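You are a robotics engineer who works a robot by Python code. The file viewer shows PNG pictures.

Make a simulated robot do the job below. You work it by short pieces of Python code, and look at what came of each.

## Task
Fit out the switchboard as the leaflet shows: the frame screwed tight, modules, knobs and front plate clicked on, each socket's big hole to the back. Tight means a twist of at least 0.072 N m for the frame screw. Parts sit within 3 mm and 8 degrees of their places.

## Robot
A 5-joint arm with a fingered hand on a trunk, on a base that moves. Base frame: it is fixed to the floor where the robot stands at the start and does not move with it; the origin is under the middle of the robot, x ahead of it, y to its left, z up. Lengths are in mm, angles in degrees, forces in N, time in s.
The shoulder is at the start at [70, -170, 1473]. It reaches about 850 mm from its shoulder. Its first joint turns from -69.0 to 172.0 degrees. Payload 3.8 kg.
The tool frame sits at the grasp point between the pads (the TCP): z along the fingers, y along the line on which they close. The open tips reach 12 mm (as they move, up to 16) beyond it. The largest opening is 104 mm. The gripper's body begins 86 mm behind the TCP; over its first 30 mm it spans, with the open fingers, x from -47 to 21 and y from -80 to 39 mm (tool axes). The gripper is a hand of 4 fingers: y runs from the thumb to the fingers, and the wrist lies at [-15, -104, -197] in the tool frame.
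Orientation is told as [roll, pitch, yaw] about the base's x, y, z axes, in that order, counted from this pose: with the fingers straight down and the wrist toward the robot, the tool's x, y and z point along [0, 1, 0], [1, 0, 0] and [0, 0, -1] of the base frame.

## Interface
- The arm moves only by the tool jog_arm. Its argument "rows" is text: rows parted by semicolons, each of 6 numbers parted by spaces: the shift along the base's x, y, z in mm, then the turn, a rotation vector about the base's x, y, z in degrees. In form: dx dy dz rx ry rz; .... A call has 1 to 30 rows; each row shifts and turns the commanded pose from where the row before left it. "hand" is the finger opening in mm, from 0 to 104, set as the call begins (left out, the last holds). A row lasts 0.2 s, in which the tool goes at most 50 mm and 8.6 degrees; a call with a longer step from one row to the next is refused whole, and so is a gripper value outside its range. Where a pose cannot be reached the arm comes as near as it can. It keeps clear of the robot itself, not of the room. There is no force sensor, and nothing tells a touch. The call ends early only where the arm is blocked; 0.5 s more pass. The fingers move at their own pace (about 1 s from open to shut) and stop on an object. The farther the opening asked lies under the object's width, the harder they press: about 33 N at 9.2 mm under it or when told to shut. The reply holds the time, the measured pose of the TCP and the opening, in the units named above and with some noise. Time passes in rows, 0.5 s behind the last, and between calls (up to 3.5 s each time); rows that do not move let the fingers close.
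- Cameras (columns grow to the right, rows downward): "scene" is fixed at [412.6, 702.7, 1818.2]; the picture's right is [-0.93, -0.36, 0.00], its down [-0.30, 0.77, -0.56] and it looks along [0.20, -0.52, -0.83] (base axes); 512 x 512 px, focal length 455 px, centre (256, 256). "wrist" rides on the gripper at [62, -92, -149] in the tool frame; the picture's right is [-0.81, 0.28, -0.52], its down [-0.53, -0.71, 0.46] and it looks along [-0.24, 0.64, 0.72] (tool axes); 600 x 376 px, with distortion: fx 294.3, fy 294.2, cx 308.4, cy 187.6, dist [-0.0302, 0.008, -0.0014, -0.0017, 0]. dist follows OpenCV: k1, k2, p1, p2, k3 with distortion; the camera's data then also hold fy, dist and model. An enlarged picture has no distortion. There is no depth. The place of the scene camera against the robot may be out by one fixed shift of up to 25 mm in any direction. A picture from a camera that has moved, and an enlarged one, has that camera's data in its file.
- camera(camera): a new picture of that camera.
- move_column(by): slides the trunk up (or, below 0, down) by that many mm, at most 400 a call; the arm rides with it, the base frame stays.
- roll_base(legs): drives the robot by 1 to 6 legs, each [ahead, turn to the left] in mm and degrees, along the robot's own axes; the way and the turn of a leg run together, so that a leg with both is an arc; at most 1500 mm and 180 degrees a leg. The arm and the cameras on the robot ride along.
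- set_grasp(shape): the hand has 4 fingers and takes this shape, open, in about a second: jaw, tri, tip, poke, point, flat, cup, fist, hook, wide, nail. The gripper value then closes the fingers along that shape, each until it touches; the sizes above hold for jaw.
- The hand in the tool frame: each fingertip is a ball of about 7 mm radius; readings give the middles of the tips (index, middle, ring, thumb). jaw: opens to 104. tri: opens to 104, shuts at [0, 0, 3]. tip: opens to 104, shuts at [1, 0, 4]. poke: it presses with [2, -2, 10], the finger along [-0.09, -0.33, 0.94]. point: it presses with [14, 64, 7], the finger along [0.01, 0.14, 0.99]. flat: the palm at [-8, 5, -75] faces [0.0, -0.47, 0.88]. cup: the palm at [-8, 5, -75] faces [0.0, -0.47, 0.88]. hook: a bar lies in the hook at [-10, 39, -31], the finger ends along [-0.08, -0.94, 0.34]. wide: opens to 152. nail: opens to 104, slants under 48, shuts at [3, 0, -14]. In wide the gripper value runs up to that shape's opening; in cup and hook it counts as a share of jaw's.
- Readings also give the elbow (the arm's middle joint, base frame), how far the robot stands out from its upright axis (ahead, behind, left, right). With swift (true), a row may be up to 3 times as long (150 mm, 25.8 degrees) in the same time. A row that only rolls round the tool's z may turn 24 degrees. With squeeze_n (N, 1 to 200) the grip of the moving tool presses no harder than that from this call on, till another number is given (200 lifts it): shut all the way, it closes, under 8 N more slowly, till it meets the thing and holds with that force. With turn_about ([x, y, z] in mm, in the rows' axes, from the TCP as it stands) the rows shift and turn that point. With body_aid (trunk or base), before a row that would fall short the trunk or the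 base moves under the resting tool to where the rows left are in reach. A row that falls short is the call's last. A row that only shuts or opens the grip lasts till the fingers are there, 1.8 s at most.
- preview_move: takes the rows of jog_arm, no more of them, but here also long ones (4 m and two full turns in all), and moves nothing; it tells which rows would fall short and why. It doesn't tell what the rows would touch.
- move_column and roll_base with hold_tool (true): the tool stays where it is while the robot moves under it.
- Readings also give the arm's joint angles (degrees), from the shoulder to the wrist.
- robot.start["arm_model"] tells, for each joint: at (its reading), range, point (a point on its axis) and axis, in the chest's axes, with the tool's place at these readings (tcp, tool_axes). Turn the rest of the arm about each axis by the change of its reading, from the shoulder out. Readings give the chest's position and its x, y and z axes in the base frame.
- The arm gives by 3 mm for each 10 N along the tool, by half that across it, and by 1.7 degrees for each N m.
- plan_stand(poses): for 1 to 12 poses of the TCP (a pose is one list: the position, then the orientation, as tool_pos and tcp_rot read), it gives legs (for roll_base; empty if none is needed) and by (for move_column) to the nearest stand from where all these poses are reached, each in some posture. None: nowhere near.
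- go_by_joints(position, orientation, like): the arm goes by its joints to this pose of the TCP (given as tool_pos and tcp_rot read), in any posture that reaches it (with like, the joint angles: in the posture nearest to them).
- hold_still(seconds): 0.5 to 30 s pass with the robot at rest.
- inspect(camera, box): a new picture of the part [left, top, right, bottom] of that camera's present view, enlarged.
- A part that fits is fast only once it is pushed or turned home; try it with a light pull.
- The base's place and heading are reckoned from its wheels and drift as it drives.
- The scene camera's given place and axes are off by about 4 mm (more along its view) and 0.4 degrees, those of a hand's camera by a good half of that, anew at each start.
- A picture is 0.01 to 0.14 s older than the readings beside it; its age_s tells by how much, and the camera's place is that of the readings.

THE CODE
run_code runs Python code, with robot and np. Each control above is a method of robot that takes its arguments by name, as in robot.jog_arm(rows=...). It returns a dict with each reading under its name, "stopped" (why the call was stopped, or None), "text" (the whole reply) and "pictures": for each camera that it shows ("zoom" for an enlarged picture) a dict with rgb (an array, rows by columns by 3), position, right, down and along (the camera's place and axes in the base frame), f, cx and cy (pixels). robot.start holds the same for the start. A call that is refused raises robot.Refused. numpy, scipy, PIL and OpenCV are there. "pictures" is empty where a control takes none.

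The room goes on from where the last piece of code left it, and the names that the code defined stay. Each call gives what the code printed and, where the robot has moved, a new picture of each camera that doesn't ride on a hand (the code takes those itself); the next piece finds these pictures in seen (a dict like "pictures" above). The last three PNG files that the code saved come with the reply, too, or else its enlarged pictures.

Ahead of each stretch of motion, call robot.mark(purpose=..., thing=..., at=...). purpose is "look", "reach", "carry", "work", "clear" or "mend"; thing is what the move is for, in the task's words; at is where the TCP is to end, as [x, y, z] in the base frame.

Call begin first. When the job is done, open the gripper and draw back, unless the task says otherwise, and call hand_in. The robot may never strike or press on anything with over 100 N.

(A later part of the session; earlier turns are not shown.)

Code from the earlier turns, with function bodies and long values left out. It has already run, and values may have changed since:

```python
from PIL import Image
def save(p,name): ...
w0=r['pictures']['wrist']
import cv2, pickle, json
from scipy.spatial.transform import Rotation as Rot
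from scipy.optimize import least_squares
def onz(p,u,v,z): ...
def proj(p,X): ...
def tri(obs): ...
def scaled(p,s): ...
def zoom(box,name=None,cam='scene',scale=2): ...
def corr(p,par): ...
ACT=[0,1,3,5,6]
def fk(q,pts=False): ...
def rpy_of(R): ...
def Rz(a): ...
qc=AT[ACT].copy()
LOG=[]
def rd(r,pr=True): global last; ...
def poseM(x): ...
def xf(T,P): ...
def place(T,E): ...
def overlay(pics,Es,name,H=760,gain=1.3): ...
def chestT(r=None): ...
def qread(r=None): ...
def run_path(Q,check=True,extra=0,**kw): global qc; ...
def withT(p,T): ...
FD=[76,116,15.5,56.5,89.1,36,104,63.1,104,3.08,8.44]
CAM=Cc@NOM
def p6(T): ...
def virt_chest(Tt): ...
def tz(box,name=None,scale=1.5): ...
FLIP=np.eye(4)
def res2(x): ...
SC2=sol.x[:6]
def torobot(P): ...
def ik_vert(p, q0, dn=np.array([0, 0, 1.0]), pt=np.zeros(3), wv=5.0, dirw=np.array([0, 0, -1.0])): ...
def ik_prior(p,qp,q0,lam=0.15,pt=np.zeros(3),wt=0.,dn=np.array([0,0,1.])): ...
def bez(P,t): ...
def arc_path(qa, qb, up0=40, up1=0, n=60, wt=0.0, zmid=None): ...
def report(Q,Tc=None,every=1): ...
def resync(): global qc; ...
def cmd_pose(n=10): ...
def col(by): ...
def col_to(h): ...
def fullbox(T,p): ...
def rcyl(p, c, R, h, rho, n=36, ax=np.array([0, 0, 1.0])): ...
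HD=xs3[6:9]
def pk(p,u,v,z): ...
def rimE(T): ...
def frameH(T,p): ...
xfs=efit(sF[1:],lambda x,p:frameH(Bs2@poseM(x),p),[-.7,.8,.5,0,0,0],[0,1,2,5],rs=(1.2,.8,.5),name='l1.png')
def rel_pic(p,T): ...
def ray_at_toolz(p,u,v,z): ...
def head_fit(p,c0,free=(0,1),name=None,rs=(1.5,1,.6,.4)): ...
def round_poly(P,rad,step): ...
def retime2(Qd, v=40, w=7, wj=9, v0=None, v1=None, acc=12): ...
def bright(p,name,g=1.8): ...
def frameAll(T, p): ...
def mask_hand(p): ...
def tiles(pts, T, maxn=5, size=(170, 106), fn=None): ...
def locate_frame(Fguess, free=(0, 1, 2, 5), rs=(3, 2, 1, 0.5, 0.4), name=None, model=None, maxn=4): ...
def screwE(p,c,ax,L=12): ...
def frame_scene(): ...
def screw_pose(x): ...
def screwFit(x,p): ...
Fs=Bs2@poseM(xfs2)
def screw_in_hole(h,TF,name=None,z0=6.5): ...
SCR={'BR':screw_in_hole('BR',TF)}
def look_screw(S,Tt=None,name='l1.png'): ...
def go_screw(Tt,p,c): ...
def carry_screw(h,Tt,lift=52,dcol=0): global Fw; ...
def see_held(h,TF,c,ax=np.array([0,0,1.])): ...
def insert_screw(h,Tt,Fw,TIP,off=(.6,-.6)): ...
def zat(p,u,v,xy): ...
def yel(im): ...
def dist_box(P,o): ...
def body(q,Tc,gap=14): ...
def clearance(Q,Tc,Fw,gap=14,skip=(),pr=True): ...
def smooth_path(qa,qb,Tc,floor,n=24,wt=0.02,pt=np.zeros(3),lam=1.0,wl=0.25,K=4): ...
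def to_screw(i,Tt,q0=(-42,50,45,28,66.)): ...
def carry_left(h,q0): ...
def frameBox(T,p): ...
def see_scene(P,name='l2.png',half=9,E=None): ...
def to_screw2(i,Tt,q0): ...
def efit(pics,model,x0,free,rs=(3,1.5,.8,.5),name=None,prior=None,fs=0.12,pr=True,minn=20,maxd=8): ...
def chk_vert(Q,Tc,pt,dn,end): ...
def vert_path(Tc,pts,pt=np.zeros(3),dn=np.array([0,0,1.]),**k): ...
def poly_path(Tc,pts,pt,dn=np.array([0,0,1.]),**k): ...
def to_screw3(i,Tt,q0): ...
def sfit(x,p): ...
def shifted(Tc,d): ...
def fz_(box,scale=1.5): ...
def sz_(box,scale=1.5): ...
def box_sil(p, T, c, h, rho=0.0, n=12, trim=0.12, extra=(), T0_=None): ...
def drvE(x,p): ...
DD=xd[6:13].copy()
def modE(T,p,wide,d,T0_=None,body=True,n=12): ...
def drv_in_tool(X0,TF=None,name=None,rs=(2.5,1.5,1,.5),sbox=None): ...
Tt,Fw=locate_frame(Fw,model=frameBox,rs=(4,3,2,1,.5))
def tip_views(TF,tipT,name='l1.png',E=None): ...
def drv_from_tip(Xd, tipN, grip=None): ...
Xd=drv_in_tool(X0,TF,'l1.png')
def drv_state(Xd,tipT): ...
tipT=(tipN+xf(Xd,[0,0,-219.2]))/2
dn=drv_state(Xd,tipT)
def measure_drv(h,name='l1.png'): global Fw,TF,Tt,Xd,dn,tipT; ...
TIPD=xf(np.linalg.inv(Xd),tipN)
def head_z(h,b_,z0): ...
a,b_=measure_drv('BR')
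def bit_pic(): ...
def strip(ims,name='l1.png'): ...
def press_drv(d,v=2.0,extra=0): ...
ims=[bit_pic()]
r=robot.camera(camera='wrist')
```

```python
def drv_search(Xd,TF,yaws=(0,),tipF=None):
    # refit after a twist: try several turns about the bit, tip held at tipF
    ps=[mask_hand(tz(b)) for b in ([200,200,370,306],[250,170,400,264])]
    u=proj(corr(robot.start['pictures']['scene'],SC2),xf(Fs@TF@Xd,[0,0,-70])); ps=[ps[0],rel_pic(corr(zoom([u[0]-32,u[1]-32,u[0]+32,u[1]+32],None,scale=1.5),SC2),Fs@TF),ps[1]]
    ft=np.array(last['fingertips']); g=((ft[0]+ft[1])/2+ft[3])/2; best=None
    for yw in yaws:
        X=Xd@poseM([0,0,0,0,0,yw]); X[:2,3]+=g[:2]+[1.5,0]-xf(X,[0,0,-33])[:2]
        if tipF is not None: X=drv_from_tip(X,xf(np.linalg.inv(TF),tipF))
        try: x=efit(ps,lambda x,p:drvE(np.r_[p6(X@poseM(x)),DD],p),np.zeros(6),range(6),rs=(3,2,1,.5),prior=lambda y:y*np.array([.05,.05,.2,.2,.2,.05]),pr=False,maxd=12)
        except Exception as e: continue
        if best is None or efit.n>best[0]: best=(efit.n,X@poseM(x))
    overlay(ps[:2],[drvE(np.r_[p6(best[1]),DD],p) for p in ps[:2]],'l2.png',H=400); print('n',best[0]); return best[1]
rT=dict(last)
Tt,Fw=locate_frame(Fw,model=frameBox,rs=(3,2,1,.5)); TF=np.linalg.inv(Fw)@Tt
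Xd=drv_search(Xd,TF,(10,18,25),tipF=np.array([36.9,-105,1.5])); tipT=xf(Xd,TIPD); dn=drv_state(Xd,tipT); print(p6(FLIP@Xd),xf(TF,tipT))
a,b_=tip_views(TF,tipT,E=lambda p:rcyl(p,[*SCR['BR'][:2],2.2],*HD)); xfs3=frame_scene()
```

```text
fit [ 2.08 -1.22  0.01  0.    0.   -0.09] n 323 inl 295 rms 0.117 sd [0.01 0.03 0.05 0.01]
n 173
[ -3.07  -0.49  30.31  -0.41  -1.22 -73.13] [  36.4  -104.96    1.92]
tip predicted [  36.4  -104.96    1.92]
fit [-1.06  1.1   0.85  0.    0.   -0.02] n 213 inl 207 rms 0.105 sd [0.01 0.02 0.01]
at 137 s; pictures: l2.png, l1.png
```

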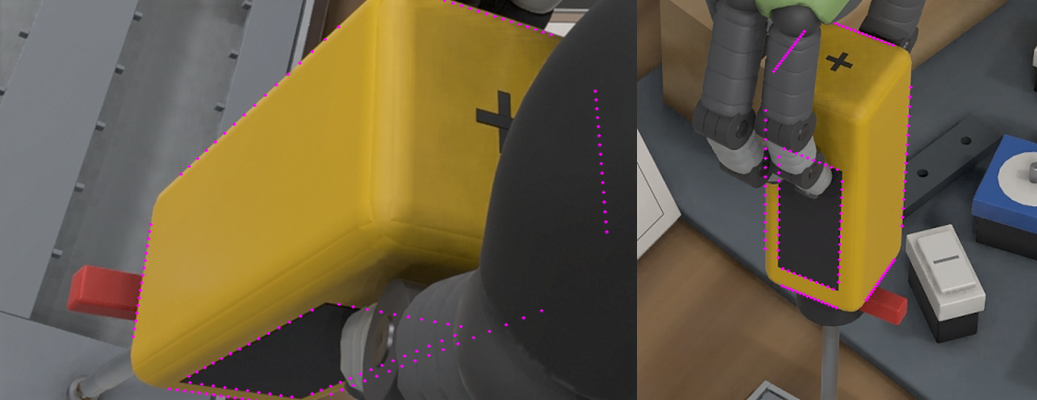

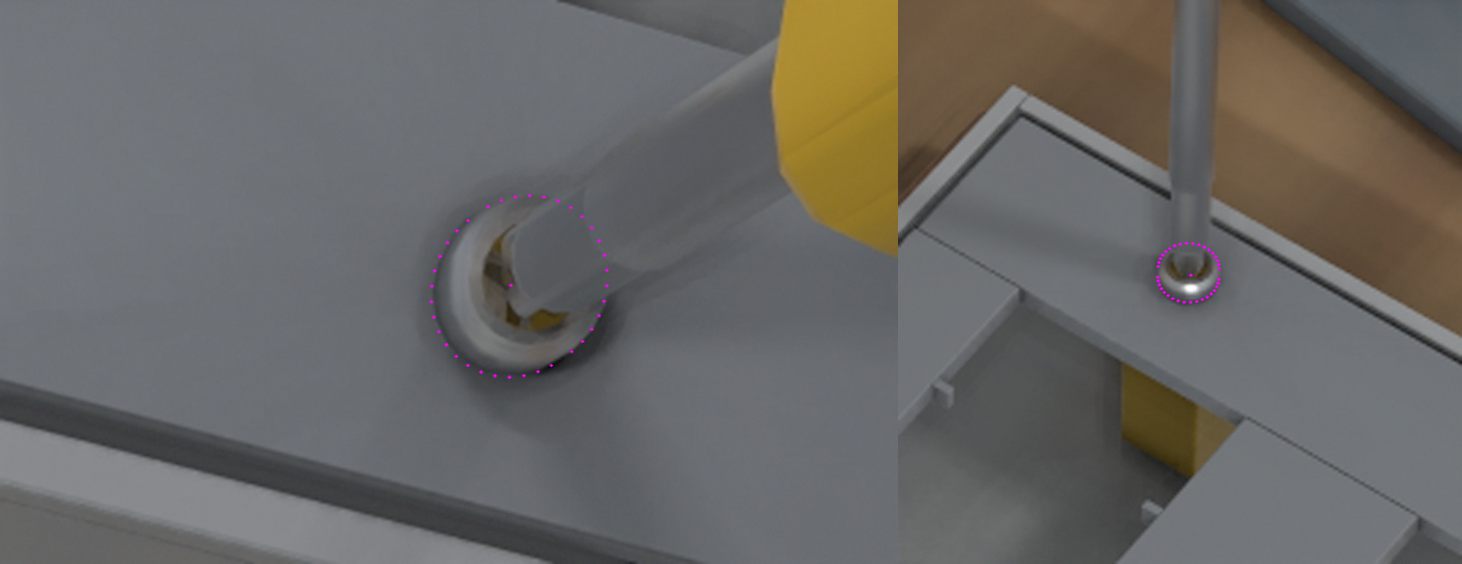

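```python
import inspect as _i
s=robot.camera(camera='scene')['pictures']['scene']; w=robot.camera(camera='wrist')['pictures']['wrist']
Image.fromarray(np.asarray(s['rgb'])).resize((1024,1024),Image.LANCZOS).save('a.png'); Image.fromarray(np.asarray(w['rgb'])).resize((1200,752),Image.LANCZOS).save('b.png')
print(rT['text'] if isinstance(rT,dict) and 'text' in rT else rT)
```

```text
clock: 136.7
tool_pos: [652.6, 10.4, 1044.9]
tcp_rot: [2.0, -0.5, 66.1]
finger_gap: 26.7
shape: tri
fingertips: [[8.3, 19.6, 3.5], [-6.8, 24.9, 3.7], [-25.1, -3.9, -66.1], [-10.3, -26.8, 2.3]]
joint angles: [-54.2, 113.1, 0.0, 81.7, 0.0, 4.3, 121.3]
elbow: [521.4, -256.8, 1446.9]
trunk travel left (down, up): [-845.0, 95.0]
robot x, y, heading: [4.0, -320.8, 74.7]
stands out: [547.0, 272.0, 309.0, 599.0]
chest position: [4.7, -319.8, 1394.4]
chest axes: [[0.2599, 0.9656, 0.0002], [-0.9656, 0.2599, -0.0002], [-0.0002, -0.0001, 1.0]]
at 137 s; pictures: a.png, b.png
```

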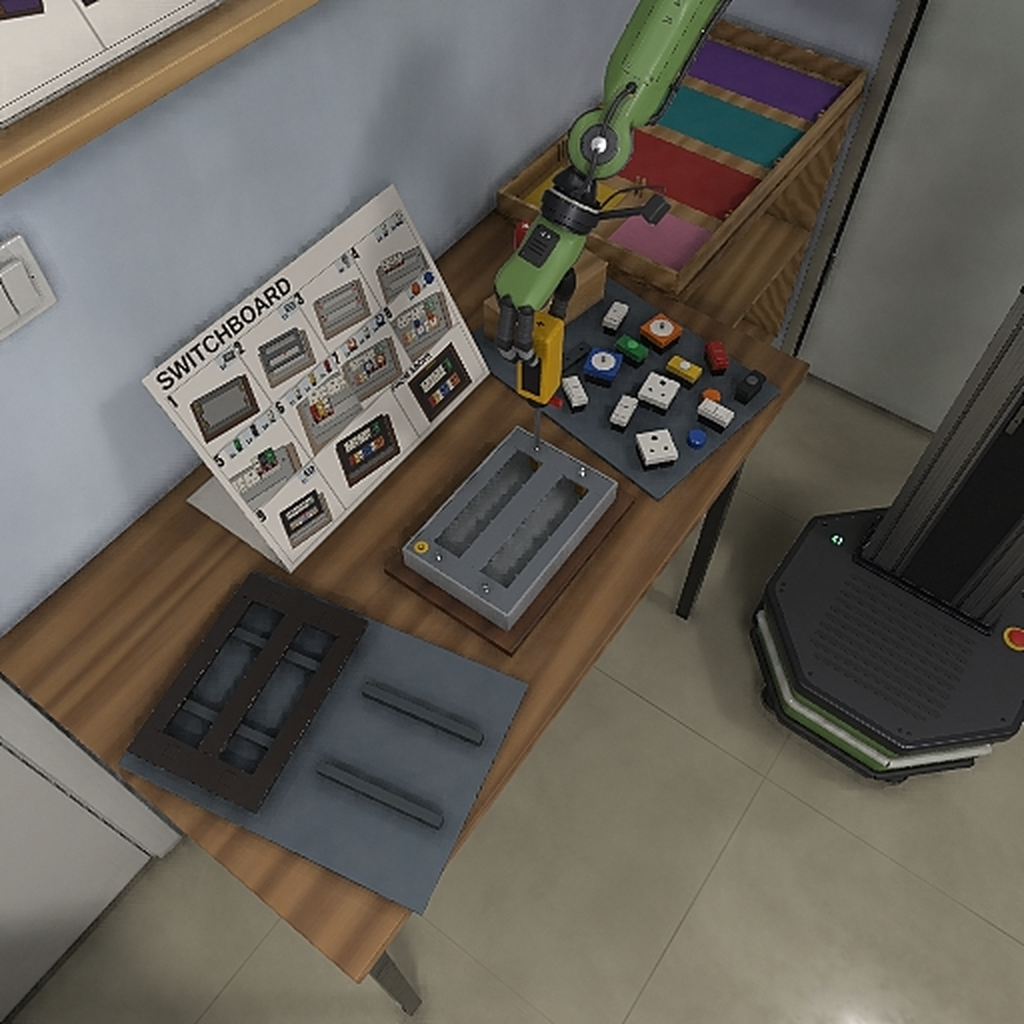

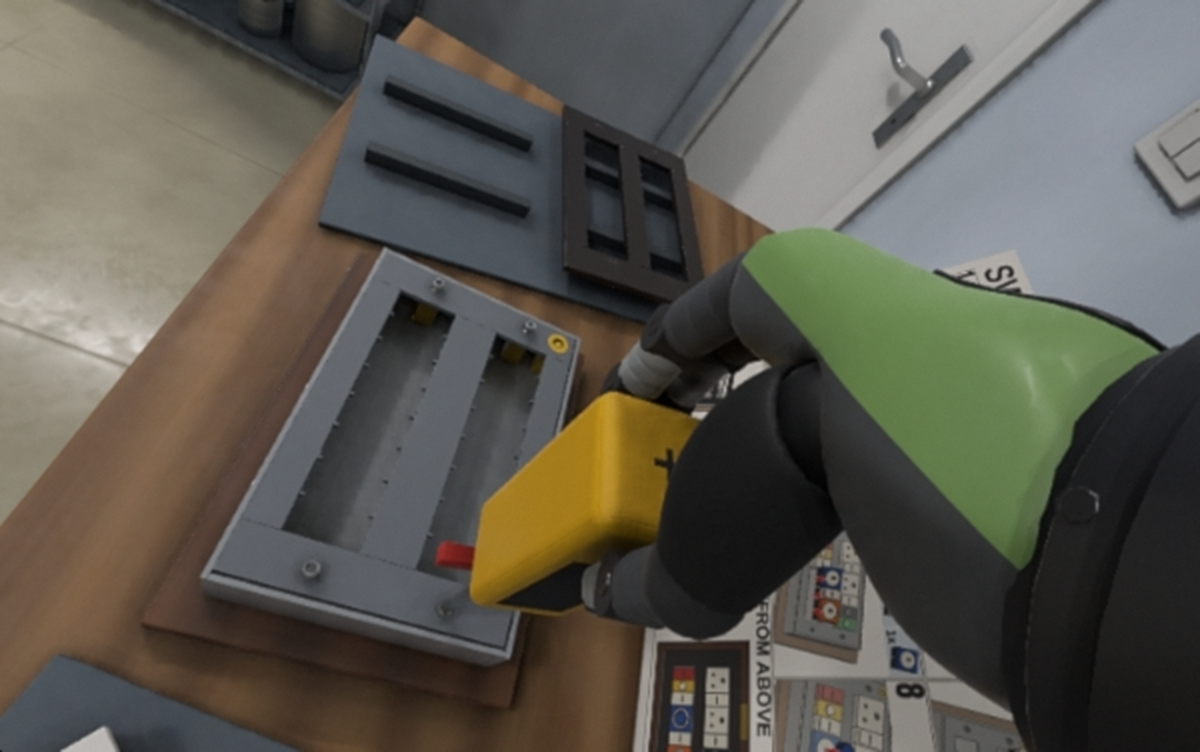

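```python
for r in LOG[-16:]:
    print(r.get('clock'),r['tool_pos'],r['tcp_rot'],r['finger_gap'],r['fingertips'][0],r['fingertips'][1],r['fingertips'][3],np.array(r['joint angles'])[ACT])
print(qc, qread()); print(p6(FLIP@Xd), tipT, dn); print(p6(TF), xf(TF,tipT)); print(p6(Fw))
```

```text
100.6 [632.9, 228.9, 869.8] [-0.1, 0.2, 26.4] 5.5 [9.2, 6.7, 3.9] [-8.8, 8.1, 2.7] [0.4, -9.9, 2.2] [  1.7  29.   69.8 -47.8  53.7]
101.0 [632.9, 228.9, 869.9] [-0.1, 0.2, 26.4] 4.9 [9.2, 6.7, 3.9] [-8.8, 8.1, 2.7] [0.2, -10.2, 3.0] [  1.7  29.   69.8 -47.8  53.7]
101.8 [633.1, 228.8, 869.7] [-0.1, 0.2, 26.4] 6.1 [9.2, 7.8, 3.8] [-9.9, 8.1, 3.2] [0.1, -10.9, 3.3] [  1.7  29.   69.7 -47.8  53.6]
102.7 [633.1, 228.9, 869.8] [-0.1, 0.2, 26.4] 14.7 [8.0, 12.8, 4.7] [-8.9, 13.2, 2.5] [-0.3, -13.6, 2.7] [  1.7  29.   69.7 -47.8  53.7]
106.7 [792.8, -60.3, 1071.8] [-0.4, -0.6, 94.1] 74.8 [8.9, 43.0, 3.8] [-9.4, 43.0, 3.4] [-0.6, -44.0, 3.2] [-55.4  82.5  39.4  62.1  66.6]
108.3 [726.7, -302.2, 1072.7] [-0.4, -0.9, 94.2] 74.8 [8.9, 43.0, 3.8] [-9.4, 43.0, 3.4] [-0.6, -44.0, 3.2] [-55.4  82.3  39.4  62.   66.5]
109.3 [729.1, -298.2, 1071.1] [-0.4, -0.7, 94.2] 74.8 [8.9, 43.0, 3.8] [-9.4, 43.0, 3.4] [-0.6, -44.0, 3.2] [-55.5  82.4  39.4  62.   66.6]
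111.8 [729.9, -308.8, 998.2] [-0.1, -0.1, 66.7] 74.8 [8.9, 43.0, 3.8] [-9.4, 43.0, 3.4] [-0.6, -44.0, 3.2] [-51.8  74.3  49.5  35.3  80.8]
114.1 [729.8, -308.9, 997.7] [-0.1, -0.1, 66.7] 34.8 [8.0, 23.7, 4.2] [-8.7, 23.2, 3.1] [-0.3, -27.6, 3.8] [-51.8  74.2  49.5  35.3  80.8]
116.2 [728.8, -304.4, 1080.3] [-0.1, 1.1, 97.6] 30.1 [8.7, 22.4, 3.8] [-9.2, 22.5, 3.9] [-0.2, -27.0, 2.8] [-57.7  83.8  38.6  64.4  64.8]
120.7 [652.1, 13.7, 1131.1] [0.2, 0.7, 78.7] 29.8 [8.3, 23.0, 4.3] [-9.0, 22.5, 3.3] [0.2, -28.0, 2.6] [-52.8 113.7  78.1  14.6 110.7]
122.1 [653.3, 13.2, 1058.7] [0.1, 0.9, 78.7] 29.8 [8.3, 23.0, 4.3] [-9.0, 22.5, 3.3] [0.2, -28.0, 2.6] [-53.1 114.1  78.   14.3 111. ]
123.6 [654.5, 12.2, 1054.0] [2.6, 0.0, 72.6] 29.8 [8.3, 23.0, 4.3] [-9.0, 22.5, 3.3] [-1.1, -28.1, 3.3] [-52.7 112.8  79.1  11.5 116.3]
124.7 [655.4, 11.4, 1049.1] [2.0, -0.2, 67.7] 30.3 [8.8, 21.1, 4.4] [-9.0, 22.5, 3.3] [-1.1, -28.1, 3.3] [-54.1 113.5  80.6   6.3 120.6]
135.4 [653.6, 11.4, 1045.5] [2.1, -0.3, 65.1] 29.5 [8.1, 22.3, 4.0] [-7.7, 23.9, 3.8] [-1.1, -28.1, 3.3] [-54.9 113.9  81.2   4.1 123.2]
136.7 [652.6, 10.4, 1044.9] [2.0, -0.5, 66.1] 26.7 [8.3, 19.6, 3.5] [-6.8, 24.9, 3.7] [-10.3, -26.8, 2.3] [-54.2 113.1  81.7   4.3 121.3]
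[-54.85 113.9   81.28   4.1  122.88] [-54.2 113.1  81.7   4.3 121.3]
[ -3.07  -0.49  30.31  -0.41  -1.22 -73.13] [ -4.89  -3.66 188.37] [-0.02 -0.    1.  ]
[  37.76 -102.72  190.36  179.62   -1.78  170.53] [  36.4  -104.96    1.92]
[641.69 118.39 854.97   0.21   0.21 -14.15]
at 137 s; pictures: none, as the robot has not moved
```

```python
resync(); Tt,Fw=locate_frame(Fw,model=frameBox,rs=(3,2,1,.5)); TF=np.linalg.inv(Fw)@Tt; print(xf(TF,tipT))
Tc=virt_chest(Tt)
P0=xf(TF,tipT)
Qd=poly_path(Tc,[xf(Fw,[P0[0],P0[1],19]),xf(Fw,[SCR['FR'][0],SCR['FR'][1],19])],tipT,dn,rad=8,step=2,blend=30)
Q=retime2(Qd,v=14,w=4,v0=3,v1=4); 
for q in Q: T=np.linalg.inv(Fw)@Tc@fk(q); print(q.round(1),xf(T,tipT).round(1),rpy_of((Tc@fk(q))[:3,:3]).round(1))
clearance(Q,Tc,Fw,40,skip=('yellow','chuck'))
Qe=Q[-1]
for z in (10,5,0,-3): 
    q,e=ik_vert(xf(np.linalg.inv(Tc),xf(Fw,[*SCR['FR'][:2],z])),Qe,dn,tipT); print(z,q.round(1),rpy_of((Tc@fk(q))[:3,:3]).round(1),e.round(2))
```

```text
fit [-0.02 -0.03  0.06  0.    0.   -0.01] n 384 inl 350 rms 0.112 sd [0.01 0.03 0.04 0.01]
[  36.44 -104.92    1.86]
[-54.2 113.1  81.7   4.3 121.3] [  36.4 -104.9    1.9] [ 2.  -0.6 66.4]
[-53.9 112.9  81.4   5.3 120.2] [  36.4 -104.9    3.6] [ 2.  -0.5 67.5]
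[-53.4 112.7  80.9   6.9 118.5] [  36.4 -104.9    6.3] [ 1.9 -0.5 69.3]
[-52.8 112.5  80.2   9.2 116.1] [  36.4 -104.9   10.3] [ 1.8 -0.5 71.8]
[-52.1 112.4  79.4  12.1 113.3] [  35.3 -104.9   15.1] [ 1.6 -0.4 75.1]
[-51.4 112.5  79.5  14.3 110.2] [  28.8 -104.9   18.7] [ 1.4 -0.3 79. ]
[-51.  113.   81.2  14.6 108. ] [  16.2 -104.9   19. ] [ 1.2 -0.2 82.3]
[-50.5 113.3  83.   14.5 106.2] [   2.7 -104.9   19. ] [ 1.2 -0.2 85. ]
[-50.1 113.6  84.9  14.1 104.8] [ -10.9 -104.9   19. ] [ 1.2 -0.2 87.3]
[-49.7 114.   86.6  13.5 103.9] [ -22.4 -104.9   19. ] [ 1.2 -0.2 88.9]
[-49.5 114.4  87.9  12.9 103.5] [ -30.5 -104.8   19. ] [ 1.2 -0.2 89.9]
[-49.4 114.6  88.6  12.5 103.3] [ -35.2 -104.8   19. ] [ 1.2 -0.2 90.4]
{'block': 237, 'red': 213, 'box': 178, 'leaf': 154, 'leaf2': 149, 'table': 224}
10 [-50.4 114.7  91.    5.9 108.4] [ 1.1 -0.2 84. ] [-0. -0.  0.  0. -0. -0.]
5 [-51.2 115.   92.3   2.  111.9] [ 1.1 -0.2 80. ] [-0. -0.  0.  0. -0. -0.]
0 [-52.1 115.7  93.5  -1.9 115.7] [ 1.2 -0.2 75.9] [-0. -0.  0.  0. -0. -0.]
-3 [-52.8 116.2  94.2  -4.2 118.1] [ 1.2 -0.2 73.5] [-0. -0.  0.  0. -0. -0.]
at 137 s; pictures: 552_zoom.png, 553_zoom.png, 554_zoom.png
```

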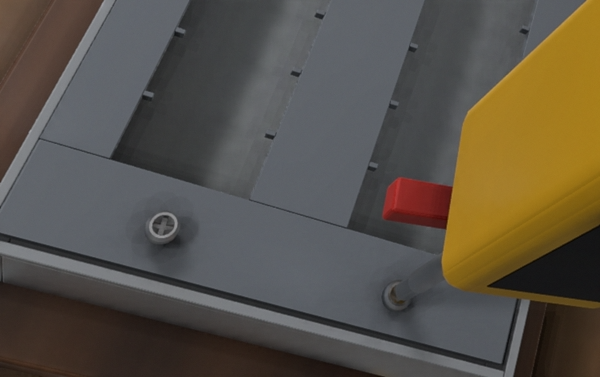

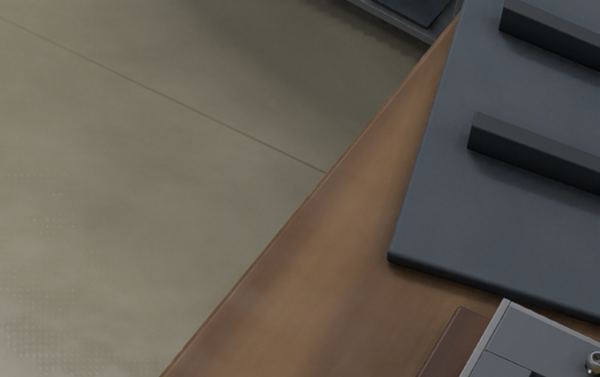

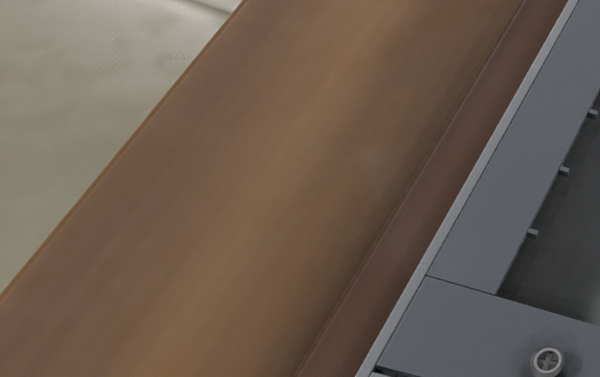

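```python
robot.mark(purpose='carry',thing='power driver to the front right frame screw',at=(Tc@fk(Q[-1]))[:3,3].round(0).tolist())
run_path(Q); print(last['fingertips'])
Tt,Fw=locate_frame(Fw,model=frameBox,rs=(3,2,1,.5)); TF=np.linalg.inv(Fw)@Tt
Xd_tw=Xd.copy()
Xd=drv_search(Xd,TF,yaws=(-18,-9,0,9,18)); tipT=xf(Xd,TIPD); dn=drv_state(Xd,tipT); print(p6(FLIP@Xd),tipT,xf(TF,tipT),np.degrees(np.arcsin((TF[:3,:3]@dn)[:2])))
a,b_=tip_views(TF,tipT,E=lambda p:rcyl(p,SCR['FR'],*HD))
```

```text
t 140.0 tcp [583.2, 30.2, 1059.3] [1.3, 0.4, 89.5] gap 28.5 q [-49.9 114.8  88.7  12.  104.2] base [4.0, -320.8, 74.7] chest [5.4, -318.6, 1394.5]  
   cmd [ 581.1    31.31 1061.87    1.21   -0.07   90.27] dq [-0.47  0.24  0.08 -0.51  0.89]
[[8.1, 22.6, 4.1], [-8.0, 23.9, 3.8], [-25.1, -3.9, -66.1], [-0.8, -27.2, 2.8]]
fit [-0.84 -2.2   2.4   0.    0.    0.16] n 59 inl 36 rms 0.153 sd [0.06 0.12 0.23 0.03]
n 108
[ -6.84   3.59  28.63   3.51  -2.65 -87.29] [ -5.27   6.72 189.49] [-37.63 -92.96  11.29] [0.41 3.17]
tip predicted [-37.63 -92.96  11.29]
at 140 s; pictures: scene, l2.png, l1.png
```

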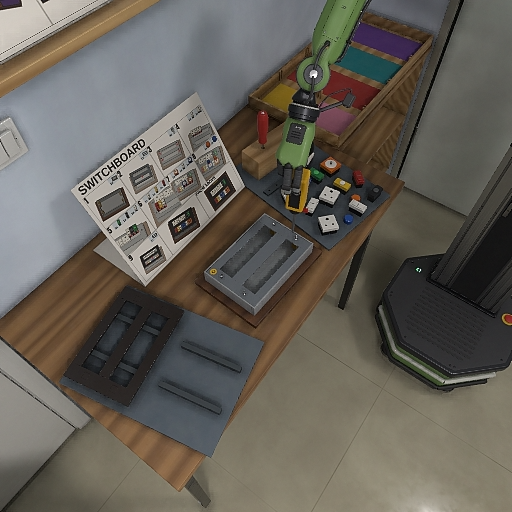

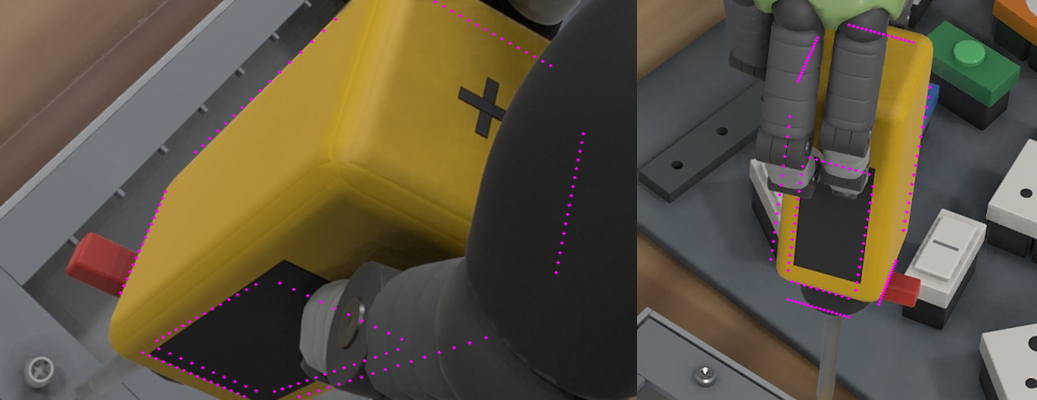

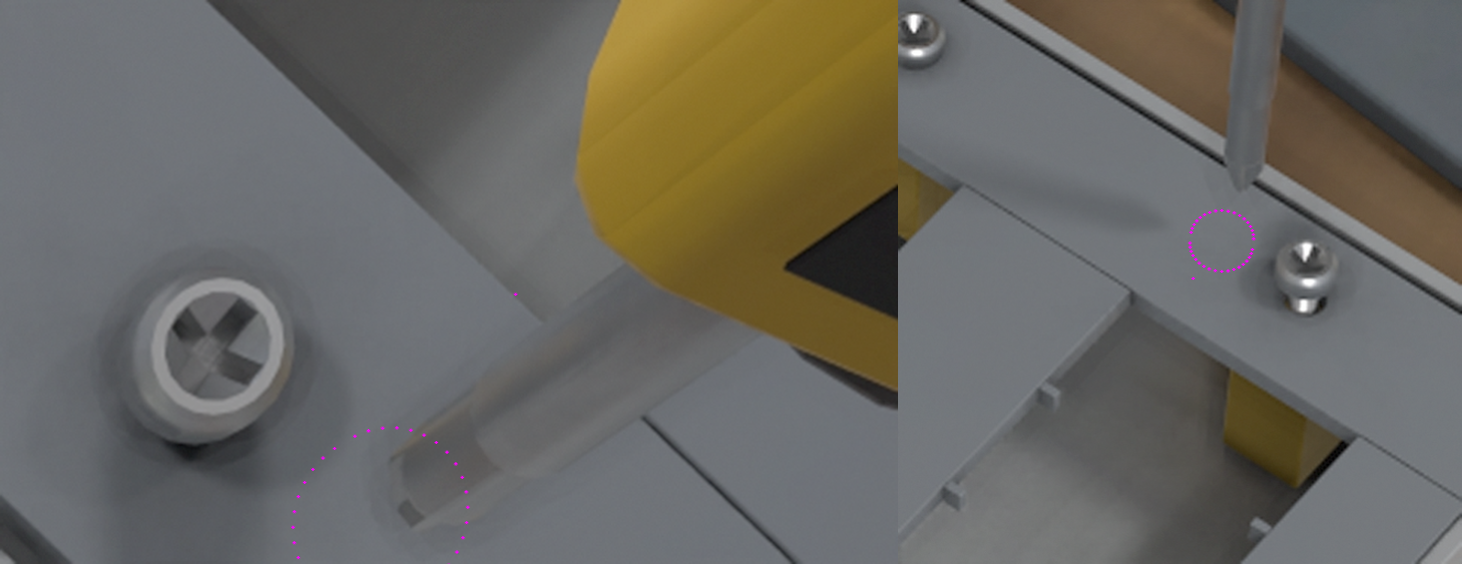

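```python
print(SCR, xfs, p6(Fs))
D=sz_([195,205,320,330],2)
overlay([D],[np.vstack([frameH(np.eye(4),D)]+[rcyl(D,SCR[k],*HD) for k in SCR])],'l1.png',H=1100)
```

```text
{'BR': array([  36.82, -104.94,    5.59]), 'FR': array([ -35.15, -104.84,    5.5 ]), 'BL': array([ 36.9 , 103.1 ,   5.55]), 'FL': array([-35.1 , 103.1 ,   5.55])} [-1.03  1.01  0.85  0.    0.   -0.01] [642.52 115.64 854.43   0.     0.   -14.89]
at 140 s; pictures: l1.png
```

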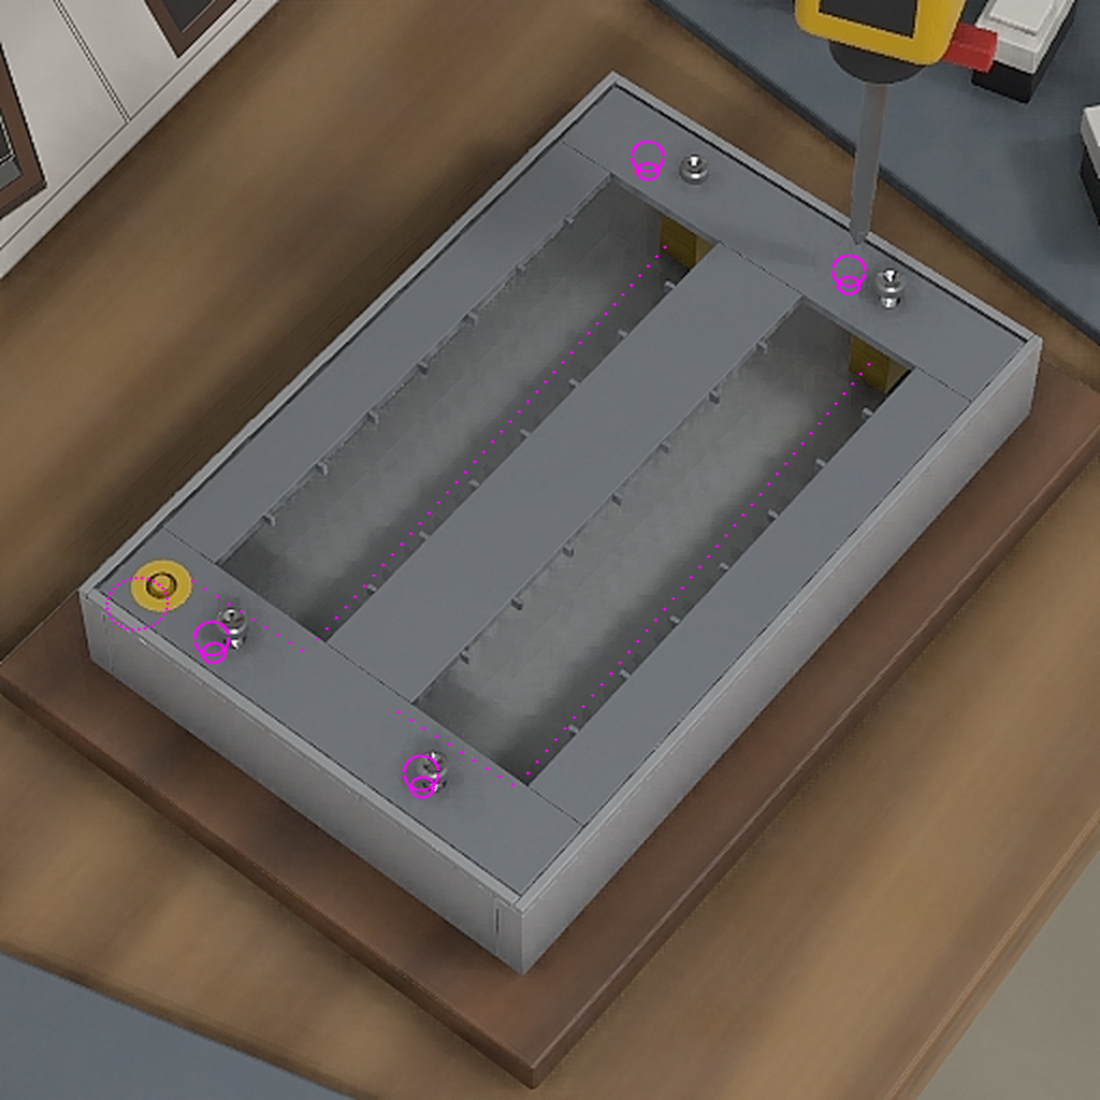

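```python
Fs0=Fs.copy(); Fw_before=LOG and Fw.copy()
sF=[rel_pic(corr(zoom(b),SC2),Fs0) for b in ([195,245,280,330],[235,205,320,290])]
pts={'BR':(694,168,2.2),'FR':(890,283,5.5),'ring':(161,585,0)}
s=D['rgb'].shape[0]/1100
for k,(u,v,z) in pts.items(): print(k,onz(D,(u*s,v*s),z))
print(FD)
x0=np.array([-5,-3,0,0,0,-2.3])
best=None
for yw in (-3,-2.3,-1.5):
  for dx in (-7,-5):
    for dy in (-4,-2):
      try: x=efit(sF,lambda x,p:frameBox(poseM(x),p),[dx,dy,0,0,0,yw],[0,1,2,5],rs=(3,2,1.2,.8,.5),pr=False)
      except Exception as e: continue
      if best is None or efit.n>best[0]: best=(efit.n,x)
print(best)
xD=efit(sF,lambda x,p:frameH(poseM(x),p),best[1]*[1,1,0,1,1,1],[0,1,5],rs=(1,.8,.5))
x6=efit(sF,lambda x,p:frameBox(poseM(x),p),xD,range(6),rs=(1,.8,.5))
overlay([D],[np.vstack([frameBox(poseM(xD),D)]+[place(poseM(xD),rcyl(rel_pic(D,poseM(xD)),SCR[k],*HD)) for k in SCR])],'l1.png',H=1100)
```

```text
Traceback (most recent call last):
  File "code123", line 5, in <module>
    for k,(u,v,z) in pts.items(): print(k,onz(D,(u*s,v*s),z))
                                          ~~~^^^^^^^^^^^^^^^
TypeError: onz() missing 1 required positional argument: 'z'
at 140 s; pictures: 567_zoom.png, 568_zoom.png
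```

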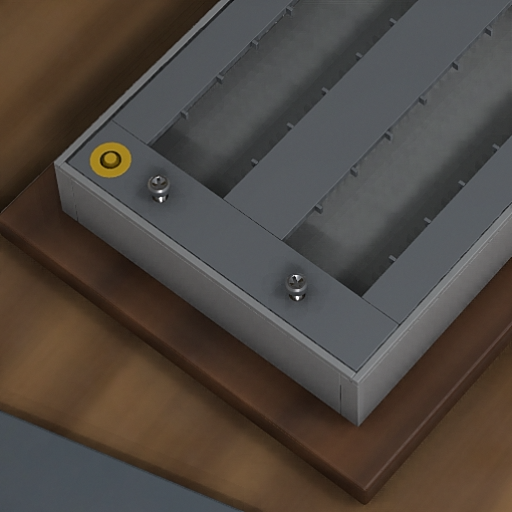

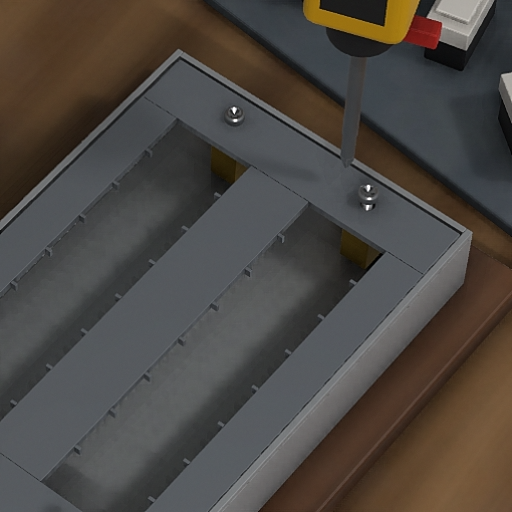

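```python
for k,(u,v,z) in pts.items(): print(k,onz(D,u*s,v*s,z))
print(FD)
best=None
for yw in (-3,-2.3,-1.5):
  for dx in (-7,-5):
    for dy in (-5,-3):
      try: x=efit(sF,lambda x,p:frameBox(poseM(x),p),[dx,dy,0,0,0,yw],[0,1,2,5],rs=(3,2,1.2,.8,.5),pr=False)
      except Exception as e: continue
      if best is None or efit.n>best[0]: best=(efit.n,x)
print(best)
xD=efit(sF,lambda x,p:frameH(poseM(x),p),best[1]*[1,1,0,1,1,1],[0,1,5],rs=(1,.8,.5))
x6=efit(sF,lambda x,p:frameBox(poseM(x),p),xD,range(6),rs=(1,.8,.5))
overlay([D],[np.vstack([frameBox(poseM(xD),D)]+[place(poseM(xD),rcyl(rel_pic(D,poseM(xD)),SCR[k],*HD)) for k in SCR])],'l1.png',H=1100)
```

```text
BR [  24.32 -111.6     2.2 ]
FR [ -47.56 -108.08    5.5 ]
ring [61.38 95.46  0.  ]
[76, 116, 15.5, 56.5, 89.1, 36, 104, 63.1, 104, 3.08, 8.44]
(363, array([-7.31, -4.85,  0.04,  0.  ,  0.  , -3.  ]))
fit [-7.32 -4.79  0.    0.    0.   -3.01] n 214 inl 208 rms 0.113 sd [0.01 0.03 0.01]
fit [-7.03 -5.21 -0.71 -0.11 -0.08 -3.03] n 374 inl 365 rms 0.104 sd [0.1  0.14 0.25 0.03 0.03 0.01]
at 140 s; pictures: l1.png
```

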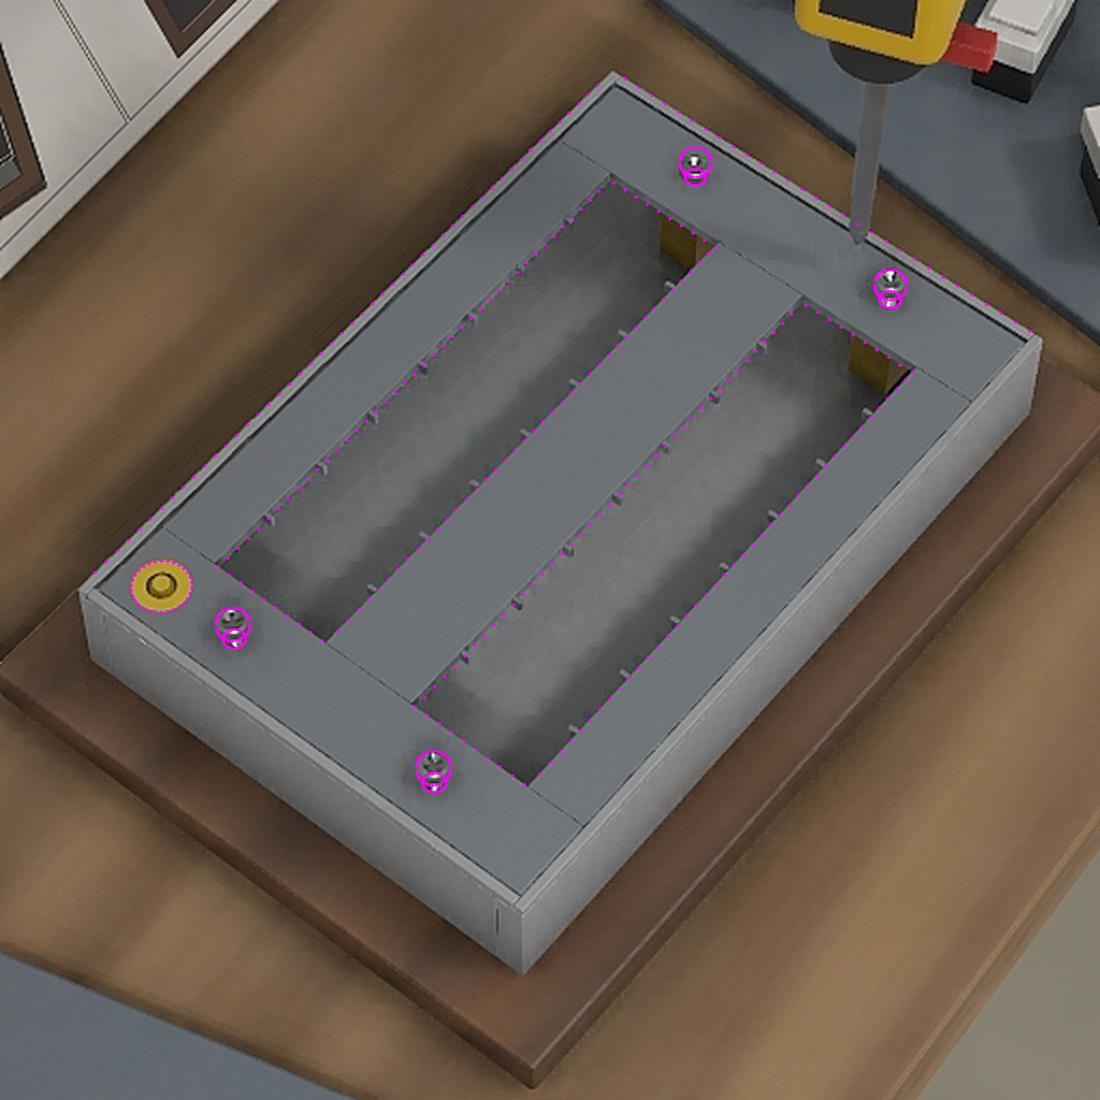

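```python
DF=poseM(xD); Fs=Fs0@DF
Fg=poseM([641.69,118.39,854.97,0.21,0.21,-14.15])@DF
Tt,Fw=locate_frame(Fg,model=frameBox,rs=(4,3,2,1,.5)); TF=np.linalg.inv(Fw)@Tt; print(p6(Fw))
a=withT(tz([160,255,260,318],None,1.5),TF@CAM); 
u=proj(corr(robot.start['pictures']['scene'],SC2),xf(Fs,[-24,-105,14])); b_=sz_([u[0]-9,u[1]-9,u[0]+9,u[1]+9],1.1)
overlay([a,b_],[rcyl(p,SCR['FR'],*HD) for p in (a,b_)],'l1.png',H=564,gain=1.4)
Xd=drv_search(Xd_tw,TF,yaws=(-22,-16,-10,-4)); tipT=xf(Xd,TIPD); dn=drv_state(Xd,tipT); print(p6(FLIP@Xd),tipT,xf(TF,tipT),np.degrees(np.arcsin((TF[:3,:3]@dn)[:2])))
```

```text
fit [-1.68  1.44  0.2   0.    0.    0.18] n 155 inl 144 rms 0.110 sd [0.02 0.04 0.1  0.02]
[632.24 117.41 855.19   0.2    0.22 -16.98]
n 168
[ -1.98   2.61  30.03  -1.03  -1.8  -87.37] [ -3.83  -5.91 188.56] [ -22.54 -105.85   14.64] [ 0.93 -1.38]
at 140 s; pictures: l1.png, l2.png
```

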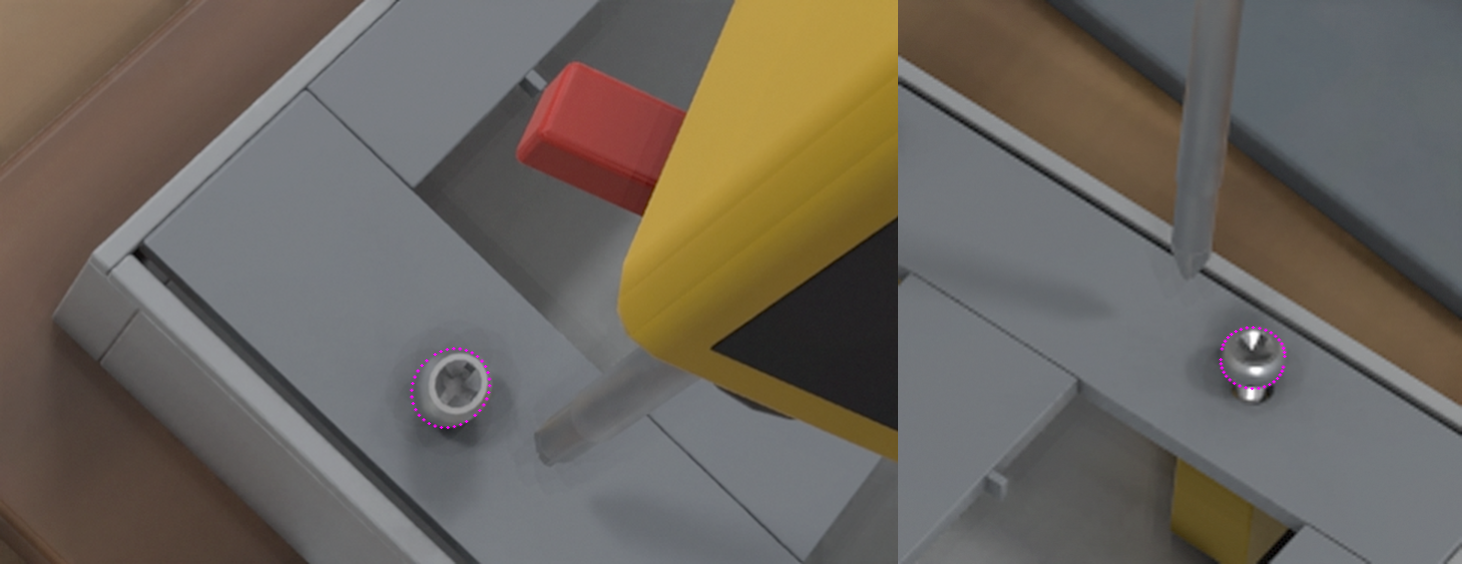

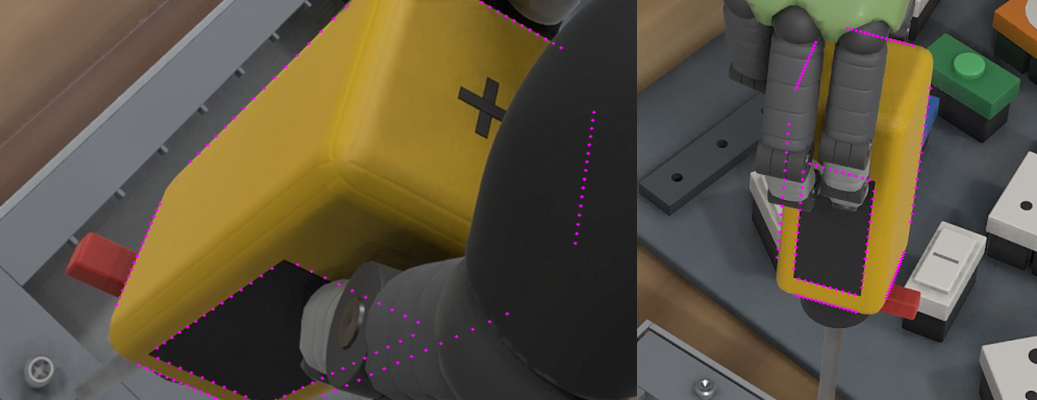

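```python
sa=a['rgb'].shape[0]/564; sb=b_['rgb'].shape[0]/564
print(tri([(a,541*sa,455*sa),(b_,(1189-898)*sb,277*sb)]))
tip_views(TF,tipT,E=lambda p:rcyl(p,SCR['FR'],*HD))
resync(); Tc=virt_chest(Tt); Ti=np.linalg.inv(Tc)
q=qc.copy()
for z in (14,8,5,0,-3): 
    q,e=ik_vert(xf(Ti,xf(Fw,[*SCR['FR'][:2],z])),q,dn,tipT); print(z,q.round(1),rpy_of((Tc@fk(q))[:3,:3]).round(1),e.round(2))
def yaw_turn(q0,dyaw,dz,Tc,pt):
    # tip kept in place, turn about the plumb line by dyaw with the least tilt
    T0=Tc@fk(q0); P=xf(T0,pt)+[0,0,dz]; Rg=Rz(dyaw)@T0[:3,:3]
    def f(q):
        T=Tc@fk(q); r=np.degrees(Rot.from_matrix(T[:3,:3]@Rg.T).as_rotvec()); return np.r_[10*(xf(T,pt)-P),r[:2],10*r[2]]
    s=least_squares(f,q0); return s.x,s.fun
print(Rz(10))
for dy in (4,8,12,15): print(dy,*[v.round(1) for v in yaw_turn(q,dy,4,Tc,tipT)])
```

```text
(array([ -22.01, -105.62,   13.44]), [0.42, 0.42])
tip predicted [ -22.54 -105.85   14.64]
14 [-48.6 113.3  91.3  10.  103. ] [ 1.7 -1.  89.7] [-0. -0.  0. -0.  0. -0.]
8 [-49.3 113.4  93.    5.3 106.5] [ 1.7 -1.  85.1] [-0. -0.  0.  0. -0. -0.]
5 [-49.7 113.5  93.9   2.8 108.6] [ 1.7 -1.  82.6] [-0. -0.  0.  0. -0. -0.]
0 [-50.6 114.   95.3  -1.6 112.4] [ 1.7 -1.  78.3] [-0. -0.  0.  0. -0. -0.]
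-3 [-51.2 114.4  96.2  -4.3 115. ] [ 1.7 -1.  75.6] [-0. -0.  0.  0. -0. -0.]
[[ 0.98 -0.17  0.  ]
 [ 0.17  0.98  0.  ]
 [ 0.    0.    1.  ]]
4 [-50.2 113.7  95.2  -0.8 111. ] [-0.  -0.   0.   0.1 -0.2 -0. ]
8 [-48.7 111.2  96.6  -0.7 104.7] [-0.  -0.1  0.1  1.3 -1.8 -0.1]
12 [-47.2 108.6  96.8   1.3  98.7] [-0.  -0.1  0.1  2.6 -2.5 -0.1]
15 [-46.5 107.2  96.6   3.2  94.8] [-0.  -0.2  0.2  3.4 -3.  -0.1]
at 140 s; pictures: l1.png
```

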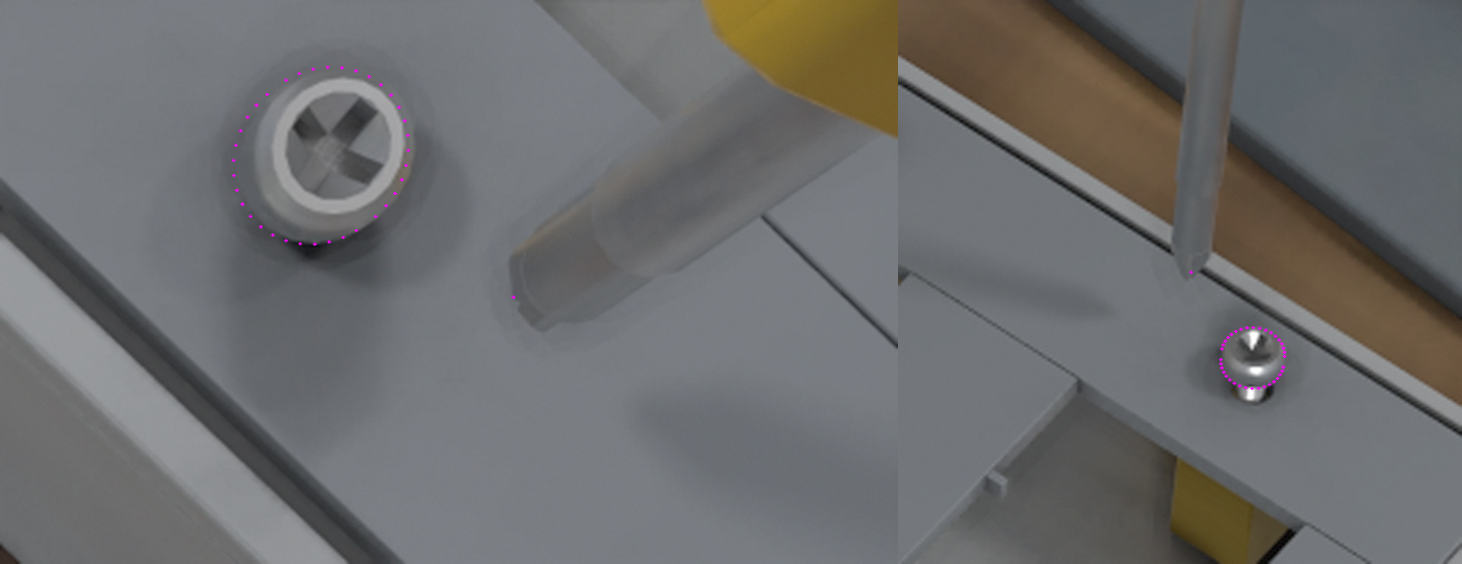

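```python
a,b_=tip_views(TF,tipT,E=lambda p:rcyl(p,SCR['FR'],*HD))
sa=a['rgb'].shape[0]/564; sb=b_['rgb'].shape[0]/564
Pt,_e=tri([(a,530*sa,316*sa),(b_,(1190-898)*sb,278*sb)]); Ph=onz(a,338*sa,146*sa,7.7); print(Pt,_e,Ph)
Xd=drv_from_tip(Xd,xf(np.linalg.inv(TF),Pt)); TIPD=xf(np.linalg.inv(Xd),xf(np.linalg.inv(TF),Pt)); tipT=xf(Xd,TIPD); dn=drv_state(Xd,tipT); print(TIPD,tipT,dn)
resync(); Tc=virt_chest(Tt)
goal=np.r_[(Ph[:2]+SCR['FR'][:2])/2,10.5]
Qd=poly_path(Tc,[xf(Fw,goal+[0,0,2]),xf(Fw,goal)],tipT,dn,rad=2,step=1,blend=12); Q=retime2(Qd,v=5,w=2,v0=3,v1=2); print(len(Q))
robot.mark(purpose='carry',thing='power driver to the front right frame screw',at=(Tc@fk(Q[-1]))[:3,3].round(0).tolist())
run_path(Q)
a,b_=measure_drv('FR')
```

```text
tip predicted [ -22.54 -105.85   14.64]
[ -21.7  -105.78   13.02] [0.78, 0.78] [ -34.9  -104.51    7.7 ]
[   0.    -0.  -219.2] [ -4.69  -6.06 190.16] [-0.03 -0.02  1.  ]
5
t 141.1 tcp [570.7, 29.7, 1057.2] [1.9, -1.1, 87.7] gap 28.9 q [-48.8 113.4  91.7   8.6 104.7] base [4.0, -320.8, 74.7] chest [5.1, -319.9, 1392.8]  
   cmd [ 570.06   29.33 1055.22    1.95   -1.05   87.8 ] dq [ 0.01  0.14 -0.12  0.17  0.18]
fit [ 1.26 -1.61  0.33  0.    0.   -0.25] n 158 inl 151 rms 0.114 sd [0.02 0.05 0.13 0.01]
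fit [ 0.38 -0.23  1.27  0.14 -0.27 -1.34] n 167 inl 159 rms 0.084 sd [0.04 0.09 0.05 0.07 0.03 0.06]
in hand [ -2.1    2.26  30.16  -0.99  -2.15 -88.71] tip [ -6.05  -5.7  188.85] lean [0.28 0.02]
tip predicted [ -33.96 -103.12   11.02]
at 141 s; pictures: scene, l1.png
```

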